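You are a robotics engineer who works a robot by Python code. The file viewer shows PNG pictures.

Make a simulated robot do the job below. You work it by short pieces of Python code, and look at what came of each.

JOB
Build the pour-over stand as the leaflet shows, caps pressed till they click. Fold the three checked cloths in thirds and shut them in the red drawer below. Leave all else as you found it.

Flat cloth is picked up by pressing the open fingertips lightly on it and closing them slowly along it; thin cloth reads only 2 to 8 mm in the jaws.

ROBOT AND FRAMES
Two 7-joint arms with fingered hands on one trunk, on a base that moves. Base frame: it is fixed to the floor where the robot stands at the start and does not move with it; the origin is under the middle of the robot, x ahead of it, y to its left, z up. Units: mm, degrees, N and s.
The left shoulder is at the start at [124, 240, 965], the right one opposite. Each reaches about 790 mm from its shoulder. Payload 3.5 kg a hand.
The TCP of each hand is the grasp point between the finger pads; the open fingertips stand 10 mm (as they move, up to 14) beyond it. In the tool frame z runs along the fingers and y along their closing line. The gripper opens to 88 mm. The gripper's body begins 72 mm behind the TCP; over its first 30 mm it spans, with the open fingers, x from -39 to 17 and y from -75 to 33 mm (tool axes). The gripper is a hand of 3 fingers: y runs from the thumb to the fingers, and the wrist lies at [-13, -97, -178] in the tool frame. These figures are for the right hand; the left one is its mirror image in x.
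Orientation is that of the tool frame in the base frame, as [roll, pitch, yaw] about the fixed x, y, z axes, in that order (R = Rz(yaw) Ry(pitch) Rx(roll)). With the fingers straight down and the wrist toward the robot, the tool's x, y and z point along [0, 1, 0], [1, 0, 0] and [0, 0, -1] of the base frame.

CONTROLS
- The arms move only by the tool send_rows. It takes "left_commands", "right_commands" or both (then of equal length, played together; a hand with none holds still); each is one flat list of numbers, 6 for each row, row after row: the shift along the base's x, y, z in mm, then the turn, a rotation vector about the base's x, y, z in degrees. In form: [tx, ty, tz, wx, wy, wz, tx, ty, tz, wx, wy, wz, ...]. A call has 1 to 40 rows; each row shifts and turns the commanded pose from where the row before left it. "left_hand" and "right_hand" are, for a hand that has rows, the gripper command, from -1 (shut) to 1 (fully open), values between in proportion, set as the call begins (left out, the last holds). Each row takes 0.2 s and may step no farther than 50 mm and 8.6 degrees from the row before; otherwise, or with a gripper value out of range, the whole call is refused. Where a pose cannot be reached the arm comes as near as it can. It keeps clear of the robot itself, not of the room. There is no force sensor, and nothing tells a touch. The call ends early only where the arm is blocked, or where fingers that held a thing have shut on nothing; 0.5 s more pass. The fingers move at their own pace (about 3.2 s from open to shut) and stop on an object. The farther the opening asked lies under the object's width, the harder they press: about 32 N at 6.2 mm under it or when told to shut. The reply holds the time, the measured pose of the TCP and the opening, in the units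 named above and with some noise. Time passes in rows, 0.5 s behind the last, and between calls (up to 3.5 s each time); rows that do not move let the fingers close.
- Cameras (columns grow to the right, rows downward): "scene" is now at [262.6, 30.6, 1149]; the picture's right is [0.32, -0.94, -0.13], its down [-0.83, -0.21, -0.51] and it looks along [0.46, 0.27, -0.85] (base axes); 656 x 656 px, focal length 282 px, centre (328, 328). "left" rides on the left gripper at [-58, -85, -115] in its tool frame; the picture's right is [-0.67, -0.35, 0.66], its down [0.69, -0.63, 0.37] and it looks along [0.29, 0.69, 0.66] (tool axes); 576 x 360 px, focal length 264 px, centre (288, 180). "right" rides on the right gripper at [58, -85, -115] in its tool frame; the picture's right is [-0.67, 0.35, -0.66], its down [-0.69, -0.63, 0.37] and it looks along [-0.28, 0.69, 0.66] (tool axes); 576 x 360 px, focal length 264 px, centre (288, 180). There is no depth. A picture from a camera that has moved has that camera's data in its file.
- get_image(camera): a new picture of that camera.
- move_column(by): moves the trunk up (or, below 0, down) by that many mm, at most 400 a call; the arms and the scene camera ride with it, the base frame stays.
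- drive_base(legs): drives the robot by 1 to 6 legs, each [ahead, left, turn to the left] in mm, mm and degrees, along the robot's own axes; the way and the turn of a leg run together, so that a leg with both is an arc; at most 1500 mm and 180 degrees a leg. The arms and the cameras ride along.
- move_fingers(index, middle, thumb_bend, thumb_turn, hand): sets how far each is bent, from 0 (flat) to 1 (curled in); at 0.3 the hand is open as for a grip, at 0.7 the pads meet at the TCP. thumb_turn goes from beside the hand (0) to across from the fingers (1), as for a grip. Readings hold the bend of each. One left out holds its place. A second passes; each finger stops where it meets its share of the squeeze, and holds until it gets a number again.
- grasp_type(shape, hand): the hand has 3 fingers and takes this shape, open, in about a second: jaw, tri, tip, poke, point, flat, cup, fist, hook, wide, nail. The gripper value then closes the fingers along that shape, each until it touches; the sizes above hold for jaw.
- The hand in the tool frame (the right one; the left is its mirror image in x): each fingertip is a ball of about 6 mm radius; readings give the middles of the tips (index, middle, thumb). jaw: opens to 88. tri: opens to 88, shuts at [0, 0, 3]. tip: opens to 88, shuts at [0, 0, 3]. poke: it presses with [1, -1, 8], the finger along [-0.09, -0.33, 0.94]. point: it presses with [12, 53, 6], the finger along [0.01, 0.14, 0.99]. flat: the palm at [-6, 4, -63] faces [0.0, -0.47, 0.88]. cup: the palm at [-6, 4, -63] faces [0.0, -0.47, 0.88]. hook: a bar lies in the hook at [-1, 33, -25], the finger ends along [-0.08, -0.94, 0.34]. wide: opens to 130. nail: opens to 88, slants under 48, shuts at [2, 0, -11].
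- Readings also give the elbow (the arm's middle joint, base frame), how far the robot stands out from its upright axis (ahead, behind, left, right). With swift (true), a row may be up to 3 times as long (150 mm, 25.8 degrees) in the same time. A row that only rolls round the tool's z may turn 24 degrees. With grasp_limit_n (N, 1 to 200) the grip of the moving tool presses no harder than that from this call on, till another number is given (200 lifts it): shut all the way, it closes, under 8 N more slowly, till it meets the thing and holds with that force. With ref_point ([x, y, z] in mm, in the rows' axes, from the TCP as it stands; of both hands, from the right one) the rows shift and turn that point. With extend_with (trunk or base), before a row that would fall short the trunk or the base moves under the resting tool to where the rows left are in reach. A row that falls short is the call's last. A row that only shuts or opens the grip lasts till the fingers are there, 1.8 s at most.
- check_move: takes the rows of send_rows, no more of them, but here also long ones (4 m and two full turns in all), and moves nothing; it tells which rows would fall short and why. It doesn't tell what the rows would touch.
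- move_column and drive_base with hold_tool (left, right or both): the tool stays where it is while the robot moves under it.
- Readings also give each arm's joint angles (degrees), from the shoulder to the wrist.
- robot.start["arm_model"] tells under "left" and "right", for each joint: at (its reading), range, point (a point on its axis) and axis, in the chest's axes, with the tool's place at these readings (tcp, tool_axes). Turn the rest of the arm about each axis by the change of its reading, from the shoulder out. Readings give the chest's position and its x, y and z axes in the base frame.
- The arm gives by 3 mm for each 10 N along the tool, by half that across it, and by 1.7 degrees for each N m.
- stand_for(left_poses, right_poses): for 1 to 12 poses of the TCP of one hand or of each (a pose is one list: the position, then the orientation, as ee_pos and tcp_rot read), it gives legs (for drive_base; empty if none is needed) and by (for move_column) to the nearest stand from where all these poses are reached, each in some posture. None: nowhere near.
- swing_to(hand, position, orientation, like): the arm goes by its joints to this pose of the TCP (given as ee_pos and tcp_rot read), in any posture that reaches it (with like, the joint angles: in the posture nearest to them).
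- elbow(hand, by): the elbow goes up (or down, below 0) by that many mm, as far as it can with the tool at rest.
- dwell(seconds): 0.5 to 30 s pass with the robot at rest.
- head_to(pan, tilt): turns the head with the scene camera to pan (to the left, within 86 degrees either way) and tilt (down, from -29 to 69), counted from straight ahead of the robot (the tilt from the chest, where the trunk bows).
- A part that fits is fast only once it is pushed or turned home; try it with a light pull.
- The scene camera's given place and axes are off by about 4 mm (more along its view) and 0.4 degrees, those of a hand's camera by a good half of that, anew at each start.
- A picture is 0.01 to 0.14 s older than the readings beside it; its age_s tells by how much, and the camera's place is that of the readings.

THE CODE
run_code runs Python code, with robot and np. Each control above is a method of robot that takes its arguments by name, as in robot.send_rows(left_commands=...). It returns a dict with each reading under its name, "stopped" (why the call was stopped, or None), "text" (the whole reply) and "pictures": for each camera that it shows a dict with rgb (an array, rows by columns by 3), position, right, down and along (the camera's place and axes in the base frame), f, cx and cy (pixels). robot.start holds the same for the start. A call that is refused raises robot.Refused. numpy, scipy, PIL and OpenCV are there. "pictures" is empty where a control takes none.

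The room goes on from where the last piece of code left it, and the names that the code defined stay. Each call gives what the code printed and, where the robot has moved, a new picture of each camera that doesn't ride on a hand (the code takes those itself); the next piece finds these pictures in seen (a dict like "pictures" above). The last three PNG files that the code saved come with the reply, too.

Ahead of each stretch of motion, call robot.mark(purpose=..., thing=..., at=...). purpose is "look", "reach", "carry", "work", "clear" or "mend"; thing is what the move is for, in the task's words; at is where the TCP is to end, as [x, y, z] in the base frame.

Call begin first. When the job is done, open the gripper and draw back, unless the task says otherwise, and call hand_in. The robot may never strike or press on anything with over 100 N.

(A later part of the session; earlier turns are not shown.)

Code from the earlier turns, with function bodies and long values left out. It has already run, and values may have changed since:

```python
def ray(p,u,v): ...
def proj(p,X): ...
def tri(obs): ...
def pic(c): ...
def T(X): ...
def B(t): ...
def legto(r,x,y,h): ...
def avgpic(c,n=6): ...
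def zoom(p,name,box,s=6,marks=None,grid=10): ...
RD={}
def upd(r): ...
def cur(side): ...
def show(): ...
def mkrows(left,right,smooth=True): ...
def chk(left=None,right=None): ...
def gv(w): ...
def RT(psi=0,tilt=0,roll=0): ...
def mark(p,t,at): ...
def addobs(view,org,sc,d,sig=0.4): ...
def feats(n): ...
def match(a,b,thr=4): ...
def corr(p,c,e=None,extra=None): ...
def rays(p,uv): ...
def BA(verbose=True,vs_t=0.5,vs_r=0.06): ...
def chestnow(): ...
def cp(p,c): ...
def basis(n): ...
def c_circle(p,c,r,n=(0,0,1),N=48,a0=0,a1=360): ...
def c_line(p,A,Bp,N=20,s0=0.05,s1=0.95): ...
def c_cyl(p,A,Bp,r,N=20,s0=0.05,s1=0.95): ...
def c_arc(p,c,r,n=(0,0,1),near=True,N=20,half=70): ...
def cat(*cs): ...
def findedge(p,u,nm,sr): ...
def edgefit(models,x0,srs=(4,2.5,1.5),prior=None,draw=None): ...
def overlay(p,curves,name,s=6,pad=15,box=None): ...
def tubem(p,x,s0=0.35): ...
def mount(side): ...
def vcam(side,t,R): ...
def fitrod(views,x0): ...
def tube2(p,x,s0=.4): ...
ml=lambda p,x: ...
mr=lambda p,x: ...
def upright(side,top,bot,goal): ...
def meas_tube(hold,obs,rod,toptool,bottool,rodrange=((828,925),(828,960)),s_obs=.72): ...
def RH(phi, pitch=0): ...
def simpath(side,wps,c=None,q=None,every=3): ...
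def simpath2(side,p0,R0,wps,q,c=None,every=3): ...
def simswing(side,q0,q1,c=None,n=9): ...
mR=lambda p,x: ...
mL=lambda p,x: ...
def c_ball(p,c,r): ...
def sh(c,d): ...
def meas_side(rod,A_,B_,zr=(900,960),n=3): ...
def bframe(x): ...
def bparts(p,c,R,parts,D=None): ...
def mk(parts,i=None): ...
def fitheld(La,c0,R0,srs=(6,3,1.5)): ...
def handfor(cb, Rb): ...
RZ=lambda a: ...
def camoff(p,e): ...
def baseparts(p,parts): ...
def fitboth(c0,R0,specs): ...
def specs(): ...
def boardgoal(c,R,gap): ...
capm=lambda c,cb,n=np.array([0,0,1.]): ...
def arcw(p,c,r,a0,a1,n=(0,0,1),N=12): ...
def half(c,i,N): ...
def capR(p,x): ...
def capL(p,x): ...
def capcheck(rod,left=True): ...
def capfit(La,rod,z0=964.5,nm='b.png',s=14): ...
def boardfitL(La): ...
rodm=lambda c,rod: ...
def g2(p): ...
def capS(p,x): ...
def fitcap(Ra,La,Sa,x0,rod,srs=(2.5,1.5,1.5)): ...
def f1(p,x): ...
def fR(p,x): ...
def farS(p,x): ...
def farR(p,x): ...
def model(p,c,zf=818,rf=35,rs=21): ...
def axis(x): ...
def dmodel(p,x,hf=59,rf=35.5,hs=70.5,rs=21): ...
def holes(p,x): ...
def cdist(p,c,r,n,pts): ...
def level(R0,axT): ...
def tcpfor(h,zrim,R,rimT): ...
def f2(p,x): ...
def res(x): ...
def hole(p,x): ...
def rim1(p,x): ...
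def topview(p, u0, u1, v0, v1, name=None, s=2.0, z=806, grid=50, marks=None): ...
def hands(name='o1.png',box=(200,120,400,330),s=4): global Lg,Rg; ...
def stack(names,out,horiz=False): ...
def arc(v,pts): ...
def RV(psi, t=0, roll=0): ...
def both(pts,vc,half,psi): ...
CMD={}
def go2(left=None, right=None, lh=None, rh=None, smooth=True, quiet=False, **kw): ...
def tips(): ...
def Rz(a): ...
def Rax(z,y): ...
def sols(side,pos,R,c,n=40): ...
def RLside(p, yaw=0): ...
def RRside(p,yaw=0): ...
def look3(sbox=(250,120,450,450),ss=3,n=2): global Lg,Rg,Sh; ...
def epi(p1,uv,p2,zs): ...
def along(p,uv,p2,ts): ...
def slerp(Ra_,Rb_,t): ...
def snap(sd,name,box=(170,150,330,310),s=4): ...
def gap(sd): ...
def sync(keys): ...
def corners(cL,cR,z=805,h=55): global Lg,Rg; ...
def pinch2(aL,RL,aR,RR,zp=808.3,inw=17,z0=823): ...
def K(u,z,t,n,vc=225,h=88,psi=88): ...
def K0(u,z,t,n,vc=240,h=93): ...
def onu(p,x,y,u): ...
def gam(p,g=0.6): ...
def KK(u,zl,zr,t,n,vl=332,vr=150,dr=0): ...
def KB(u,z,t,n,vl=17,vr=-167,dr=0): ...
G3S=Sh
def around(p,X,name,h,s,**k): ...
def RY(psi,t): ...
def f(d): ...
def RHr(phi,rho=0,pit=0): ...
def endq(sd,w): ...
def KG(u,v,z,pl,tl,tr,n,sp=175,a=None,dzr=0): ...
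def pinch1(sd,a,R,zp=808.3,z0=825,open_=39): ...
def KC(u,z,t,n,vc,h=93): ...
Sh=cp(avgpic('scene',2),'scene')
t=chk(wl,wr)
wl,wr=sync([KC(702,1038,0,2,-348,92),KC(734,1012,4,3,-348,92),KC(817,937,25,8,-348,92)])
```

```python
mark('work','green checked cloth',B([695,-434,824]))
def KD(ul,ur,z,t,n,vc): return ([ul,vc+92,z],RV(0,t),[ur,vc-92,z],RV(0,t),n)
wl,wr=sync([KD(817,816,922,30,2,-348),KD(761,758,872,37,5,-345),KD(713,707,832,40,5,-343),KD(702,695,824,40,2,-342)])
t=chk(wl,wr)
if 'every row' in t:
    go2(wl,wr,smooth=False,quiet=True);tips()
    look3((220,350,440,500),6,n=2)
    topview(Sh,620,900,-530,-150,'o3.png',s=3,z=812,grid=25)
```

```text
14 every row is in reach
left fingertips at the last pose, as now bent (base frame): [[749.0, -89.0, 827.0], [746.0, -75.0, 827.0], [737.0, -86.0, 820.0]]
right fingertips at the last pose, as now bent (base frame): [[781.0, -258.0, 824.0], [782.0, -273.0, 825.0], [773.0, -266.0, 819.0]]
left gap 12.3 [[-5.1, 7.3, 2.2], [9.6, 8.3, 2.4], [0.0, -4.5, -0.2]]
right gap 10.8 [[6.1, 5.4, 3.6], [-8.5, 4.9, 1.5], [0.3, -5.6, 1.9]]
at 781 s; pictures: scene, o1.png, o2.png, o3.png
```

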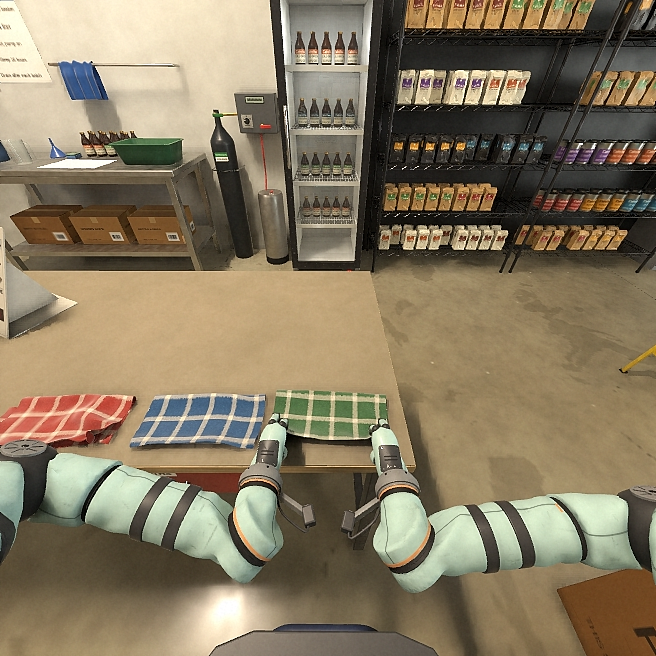

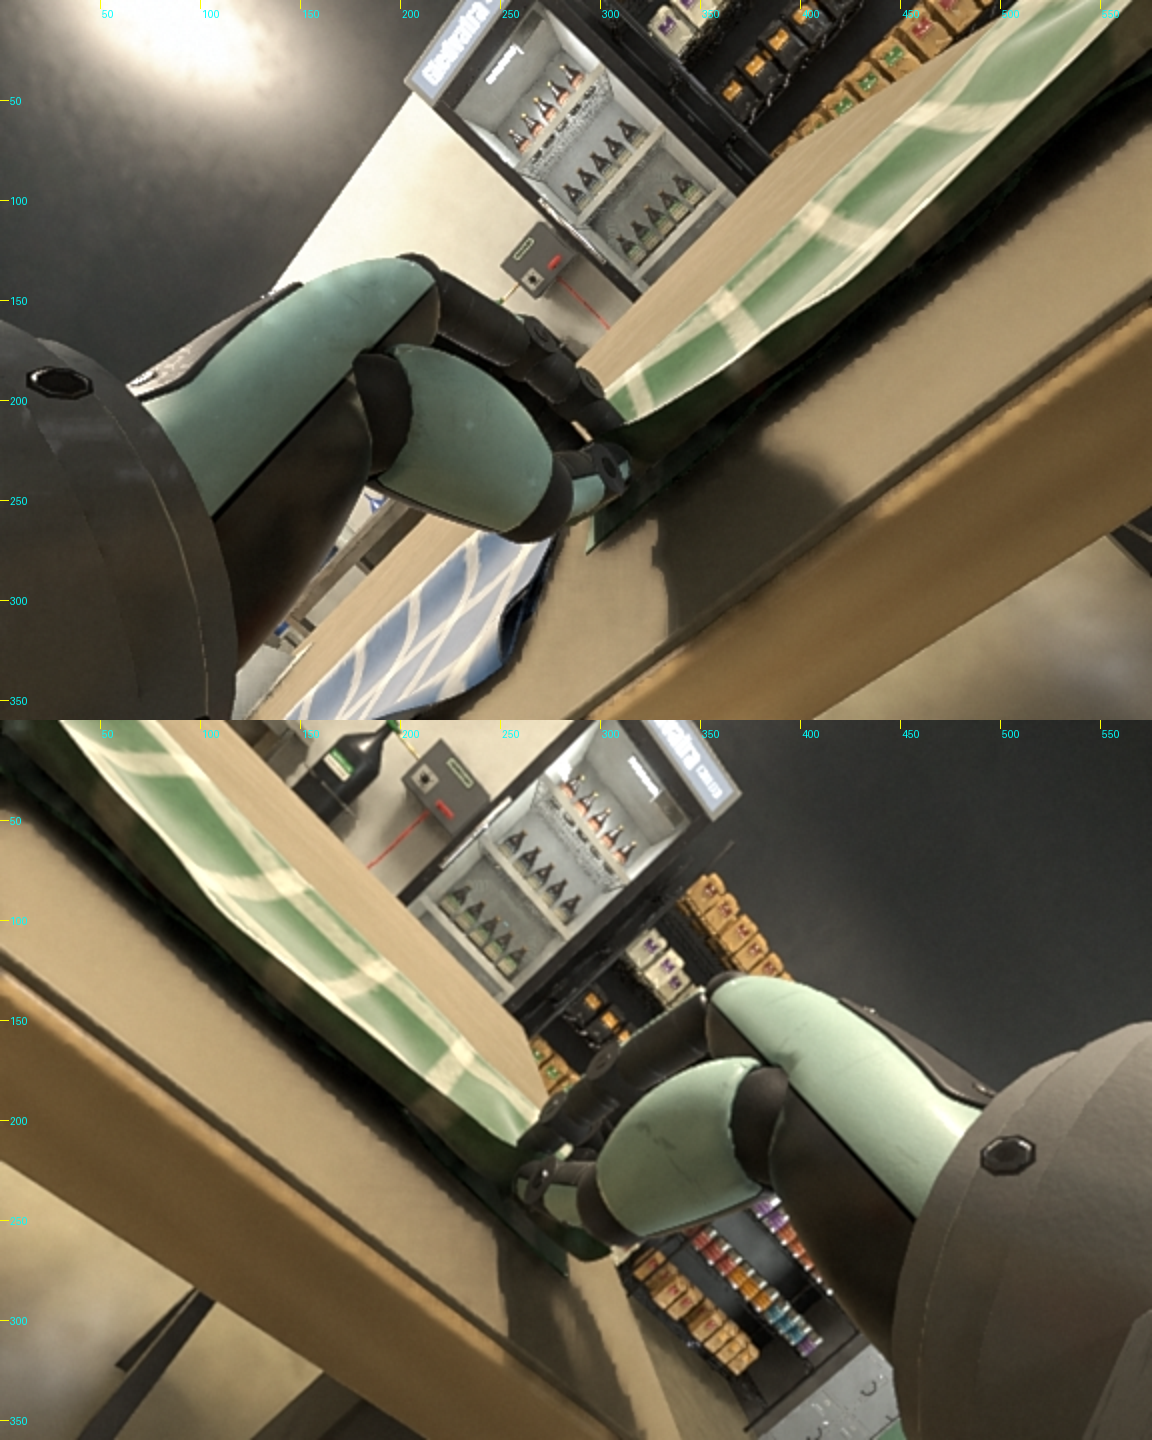

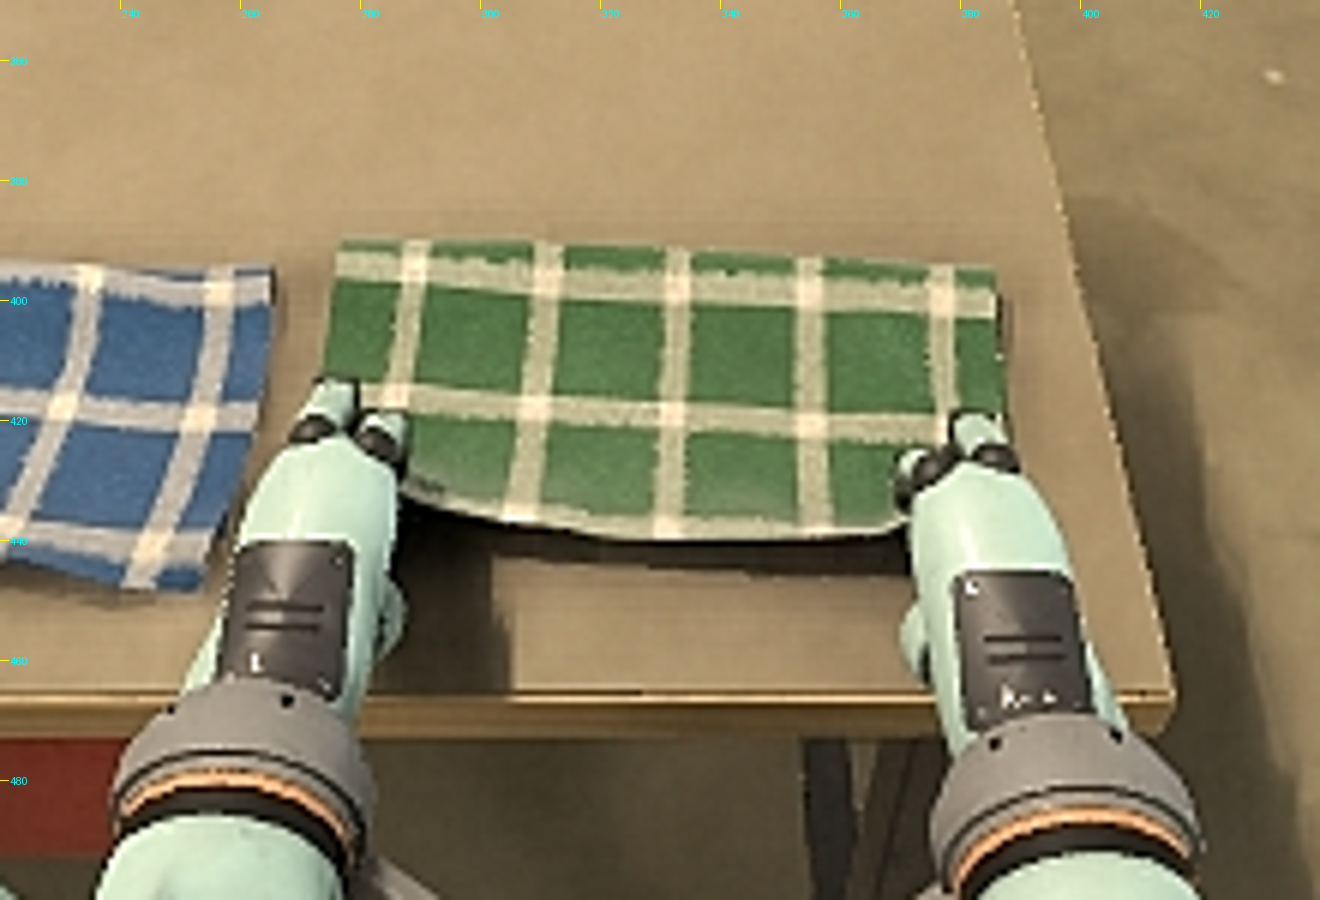

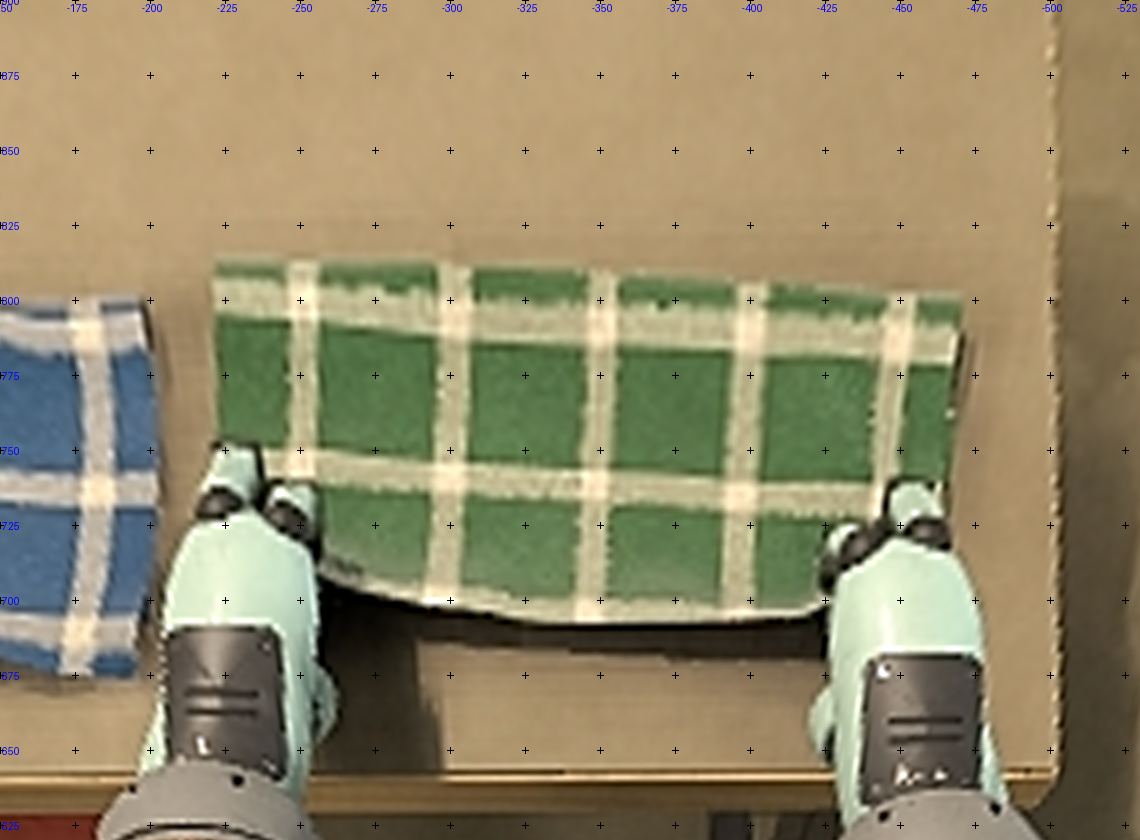

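```python
mark('clear','green checked cloth',B([690,-434,900]))
wl,wr=sync([KD(700,693,826,40,3,-342),KD(695,688,828,40,2,-342)])
go2(wl,wr,lh=gv(26),rh=gv(26),smooth=False,quiet=True)
wl,wr=sync([KD(672,666,843,38,2,-342),KD(700,695,900,25,3,-342)])
go2(wl,wr,smooth=False,quiet=True)
S1=cp(avgpic('scene',5),'scene')
mark('reach','red drawer',B([608,60,705]))
g=B([105,-190,0])
upd(robot.drive_base(legs=[legto(RD,g[0],g[1],13.1)]));CMD.clear();show()
S2=cp(avgpic('scene',5),'scene');L2=cp(avgpic('left',3),'left');R2=cp(avgpic('right',3),'right')
zoom(S1,'a.png',(20,455,280,525),6,grid=10);zoom(S2,'b.png',(100,395,360,465),6,grid=10);stack(['a.png','b.png'],'o1.png')
zoom(L2,'a.png',(0,0,576,360),2,grid=50);zoom(R2,'b.png',(0,0,576,360),2,grid=50);stack(['a.png','b.png'],'o2.png')
```

```text
left T [ 567.18 -104.06  897.6 ] rpy [155.2   0.  102.9] grip 26.0 q [  65.   47.  -76.  134.   43. -121.  136.] elbow [ 422.  195. 1035.]
right T [ 561.49 -287.34  897.5 ] rpy [155.1  -0.1 103.3] grip 25.3 q [  52.   44.  -64.  135.   37. -121.  123.] elbow [ 387. -585.  982.]
t 786.5 base [ 106.86 -192.02] 13.0 chest [166.9, -159.0, 1137.0]
at 787 s; pictures: scene, o1.png, o2.png
```

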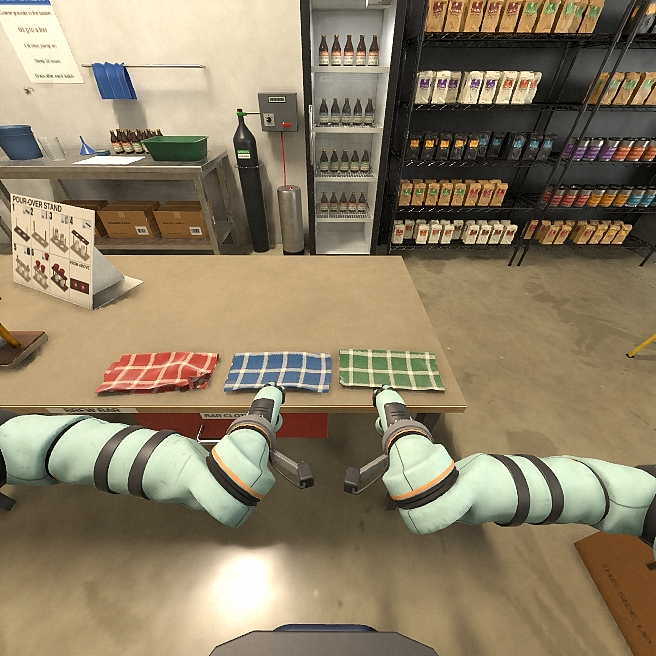

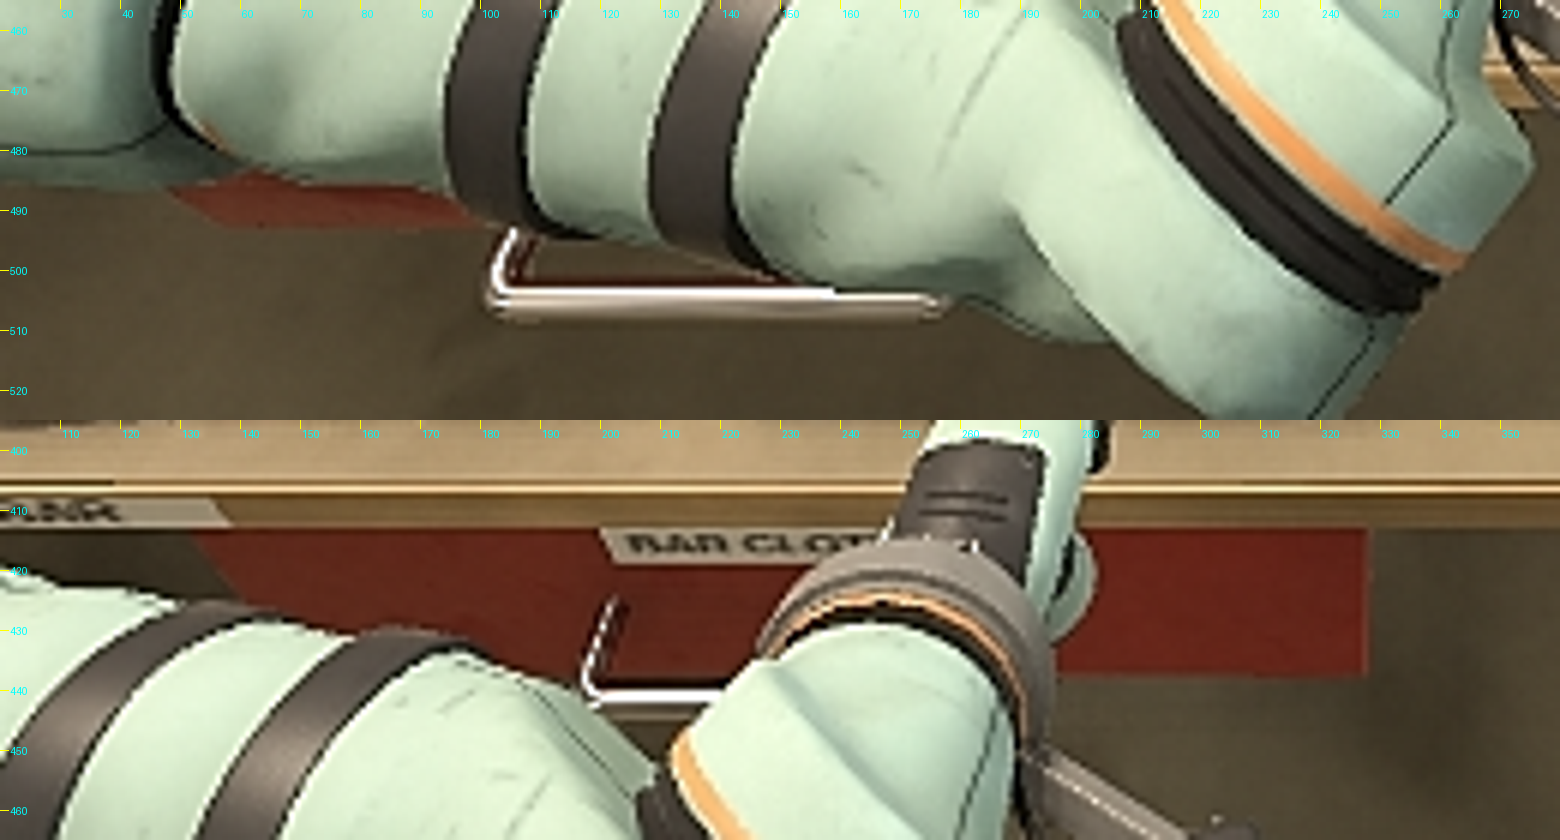

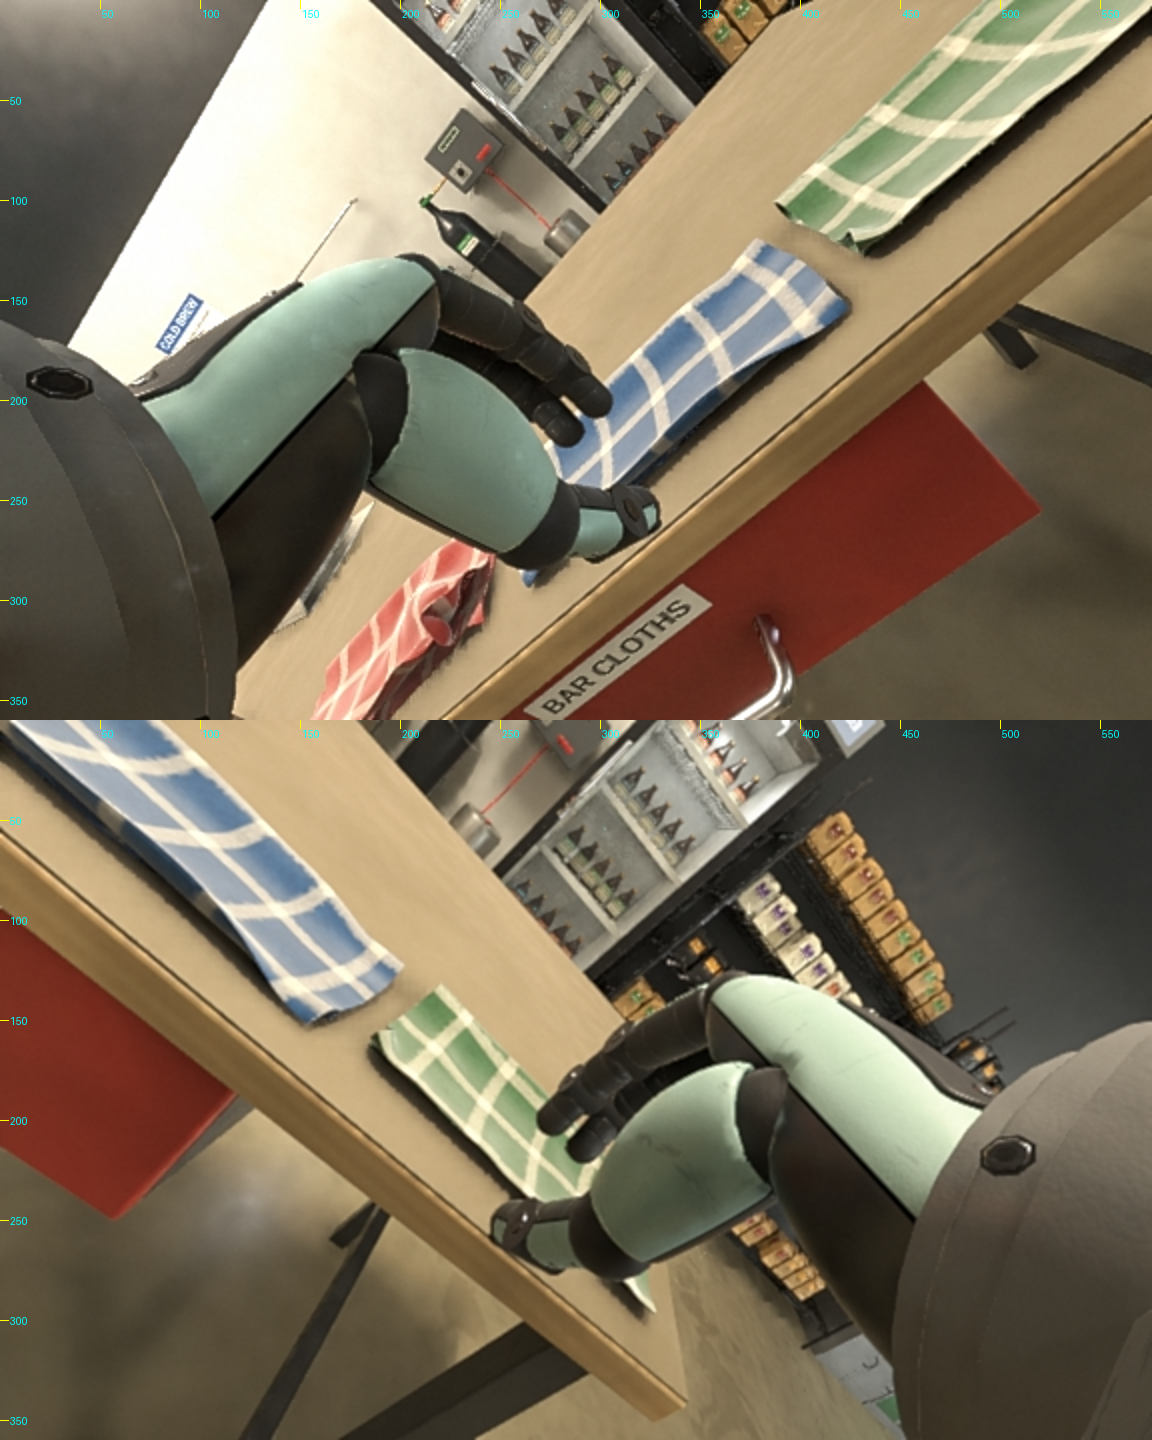

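```python
def barfit(obs):
    # bar along v: find (u,z) from planes through camera centre and pixel
    A=[];b=[]
    for p,x,y in obs:
        o,d=ray(p,x,y);a=T(o);dd=T(o+d*100)-a;n=np.array([dd[2],-dd[0]]);n/=np.linalg.norm(n);A.append(n);b.append(n@[a[0],a[2]])
    s=np.linalg.lstsq(np.array(A),np.array(b),rcond=None)[0];return s.round(1),(np.array(A)@s-b).round(1)
zoom(gam(L2),'o1.png',(330,280,430,360),8,grid=10)
print('bar',barfit([(S1,130,504.8),(S2,210,441.3),(G3S,290,490),(L2,372,361)]))
for nm,o in[('botR',[(S2,328,437.5),(L2,521,255),(R2,57,250)]),('attR',[(G3S,316,469),(L2,382,310)]),('botL',[(S1,57,492.7)])]:
    if len(o)>1: X,e=tri(o);print(nm,T(X).round(0),e)
print(onu(S1,57,492.7,645).round(0),onu(S2,202.5,425,645).round(0))
```

```text
bar (array([610.9, 701.1]), array([ 0.5,  0.7, -0.9, -0.4]))
botR [ 659. -193.  636.] [[-0.2, -0.4], [1.4, 0.1], [-0.5, -0.0]]
attR [658. -37. 692.] [[0.3, -0.4], [-0.1, 0.9]]
[645. 254. 667.] [645. 112. 717.]
at 787 s; pictures: o1.png
```

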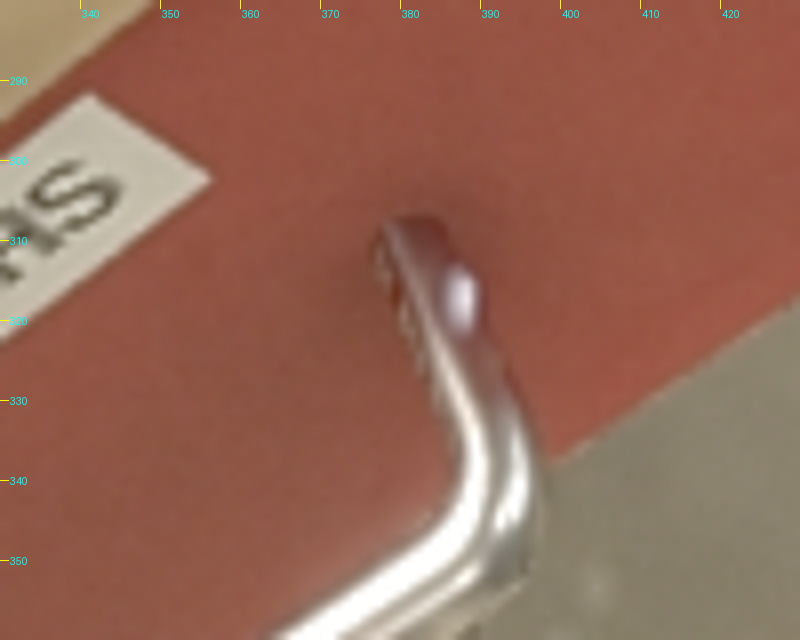

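```python
Rd=RV(0,42)
wl=[(B([560,30,800]),RV(0,38),30),(B([578,65,738]),Rd,20)]
wl2=[(B([619,65,691]),Rd,12),(B([330,65,691]),Rd,25)]
p,R=cur('left');simpath2('left',p,R,wl+wl2,np.array(RD['left_joint angles'],float),every=5)
t=chk(wl+wl2,None)
if 'every row' in t:
    mark('reach','red drawer',B([619,65,691]))
    go2(wl,None,lh=gv(40))
    L3=cp(avgpic('left',3),'left');S3=cp(avgpic('scene',3),'scene')
    zoom(gam(L3,.8),'o1.png',(200,60,576,360),4,grid=20,marks=[proj(L3,B([612,v,698])) for v in range(-30,121,10)])
```

```text
0 [ 567. -104.  898.] [  66.   47.  -77.  133.   43. -119.  136.] 0.0 elb [ 422.  195. 1037.] wr [ 405.  -91. 1018.]
5 [561.   8. 816.] [ 57.  63. -96. 128.   1. -99. 145.] 0.0 elb [ 358.  270. 1045.] wr [379.  20. 904.]
10 [578.  65. 738.] [  51.   60. -102.  108.  -19.  -92.  159.] 0.0 elb [ 343.  268. 1016.] wr [387.  78. 805.]
15 [612.  65. 699.] [  52.   53. -103.   94.  -21.  -86.  163.] 0.0 elb [358. 241. 994.] wr [421.  78. 766.]
20 [523.  65. 691.] [  42.   56. -103.  104.  -24.  -98.  164.] 0.0 elb [317. 262. 978.] wr [332.  78. 758.]
25 [402.  65. 691.] [  28.   58. -105.  112.  -30. -113.  167.] 0.0 elb [253. 280. 958.] wr [211.  78. 758.]
28 [330.  65. 691.] [  18.   57. -107.  112.  -35. -121.  170.] 0.0 elb [210. 282. 947.] wr [139.  78. 758.]
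28 every row is in reach
left fingertips at the last pose, as now bent (base frame): [[323.0, 136.0, 701.0], [320.0, 150.0, 701.0], [294.0, 134.0, 675.0]]
left T [577.75  65.35 737.9 ] rpy [138.3   0.1 103.1] grip 38.4 q [ 48.  61. -98. 109. -20. -90. 156.] elbow [ 334.  274. 1012.]
right T [ 561.46 -287.02  897.8 ] rpy [155.1   0.  103.3] grip 25.3 q [  52.   44.  -64.  135.   37. -121.  123.] elbow [ 388. -585.  981.]
t 789.4 base [ 106.93 -192.14] 13.0 chest [166.9, -158.5, 1136.3]
at 789 s; pictures: scene, o1.png
```

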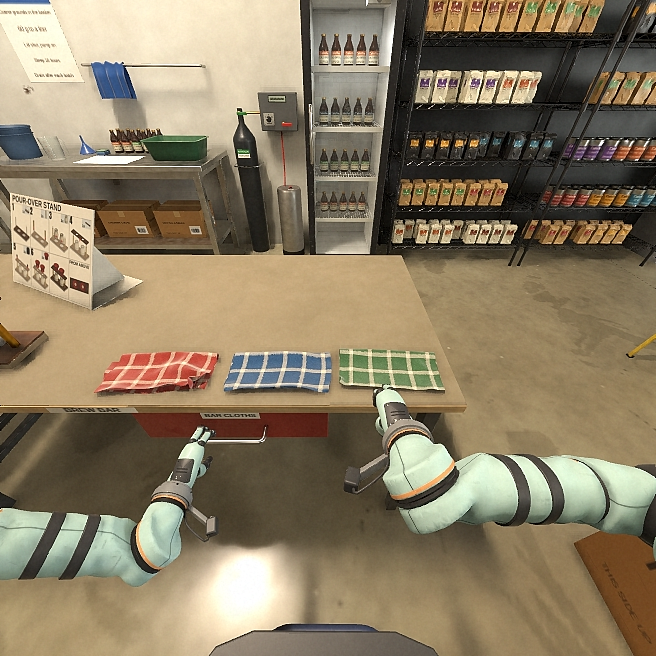

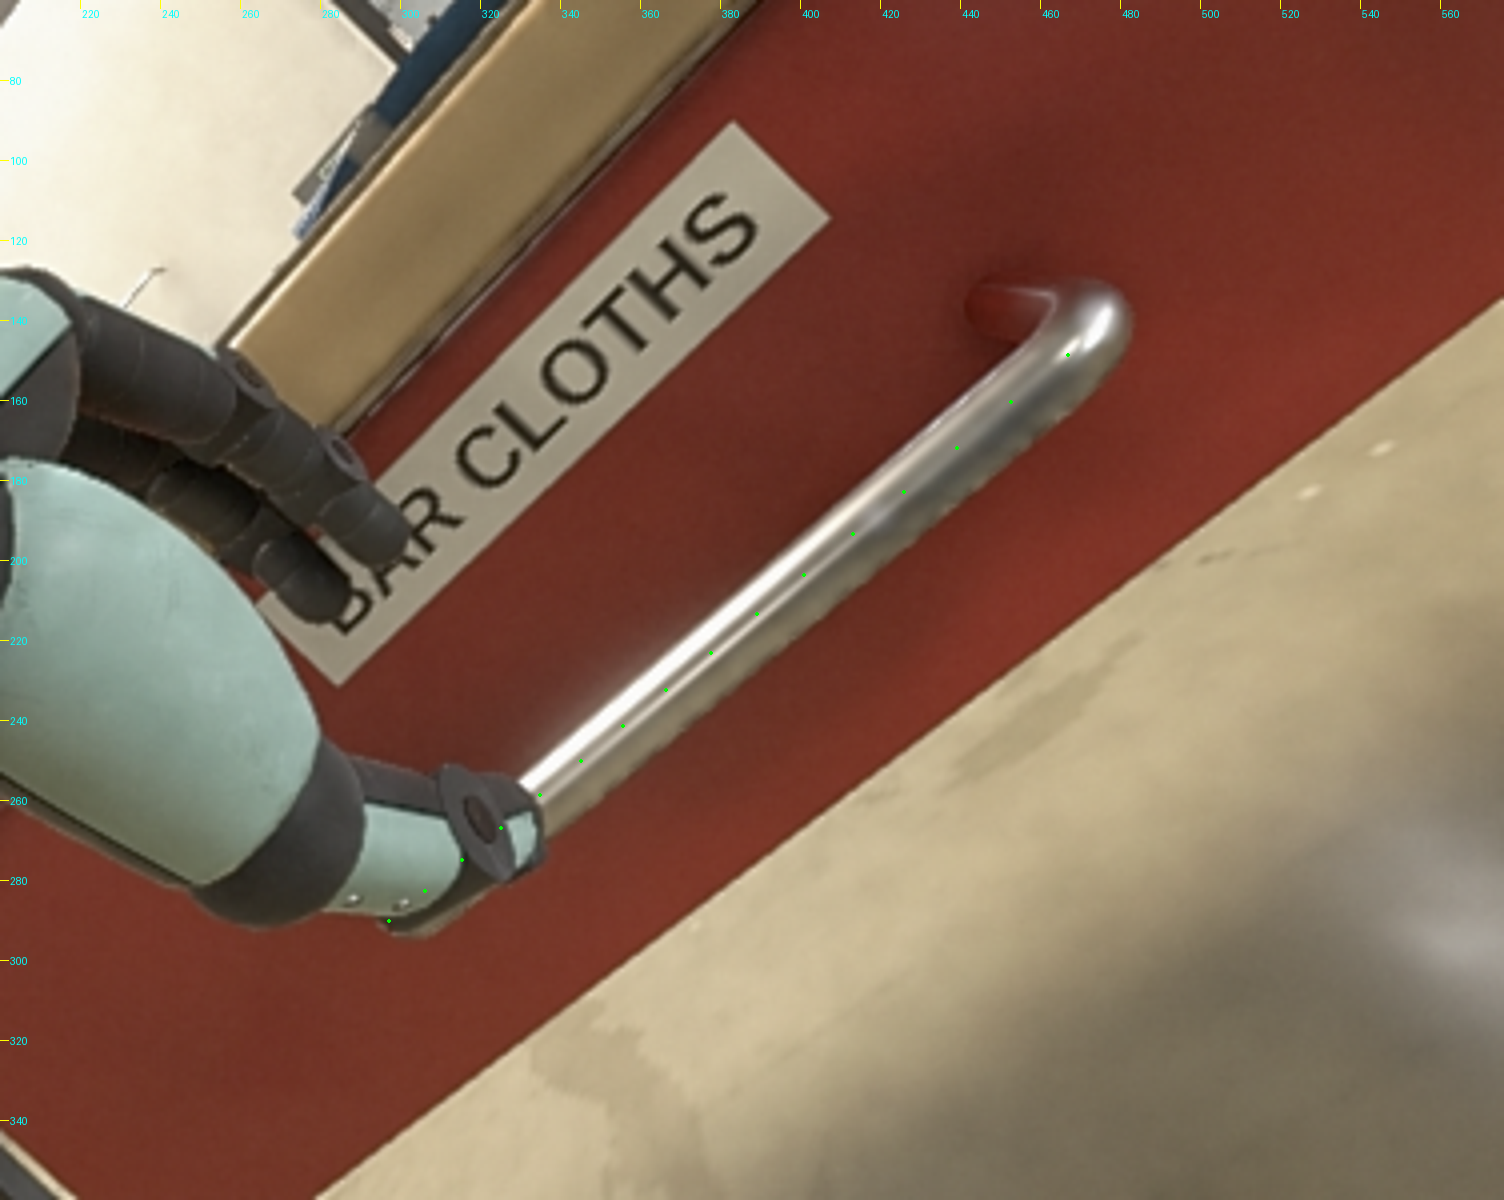

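```python
go2([(B([616,65,692.5]),Rd,13)],None,quiet=True)
go2([('wait',4)],None,lh=-1,grasp_limit_n=22,smooth=False,quiet=True);tips();print(T(cur('left')[0]))
mark('work','red drawer',B([400,65,692.5]))
go2([(B([590,65,692.5]),Rd,7)],None,smooth=False,quiet=True);p=T(cur('left')[0]);print(p,gap('left'))
if p[0]<596 and gap('left')>15:
    go2([(B([410,65,692.5]),Rd,18)],None,smooth=True);tips()
S3=cp(avgpic('scene',3),'scene');zoom(gam(S3,.7),'o1.png',(60,380,400,600),4,grid=20)
Lg=cp(pic('left'),'left');Rg=cp(pic('right'),'right');zoom(Lg,'a.png',(0,0,576,360),2,grid=50);zoom(Rg,'b.png',(0,0,576,360),2,grid=50);stack(['a.png','b.png'],'o2.png')
```

```text
left gap 7.6 [[-4.0, 3.8, 1.8], [10.0, 1.4, 2.7], [0.3, -5.0, 0.6]]
right gap 40.0 [[5.1, 19.3, 3.5], [-9.0, 19.3, 3.8], [0.4, -20.7, 3.9]]
[617.32  64.67 688.6 ]
[590.93  64.65 688.6 ] 7.6
at 795 s; pictures: scene, o1.png, o2.png
```

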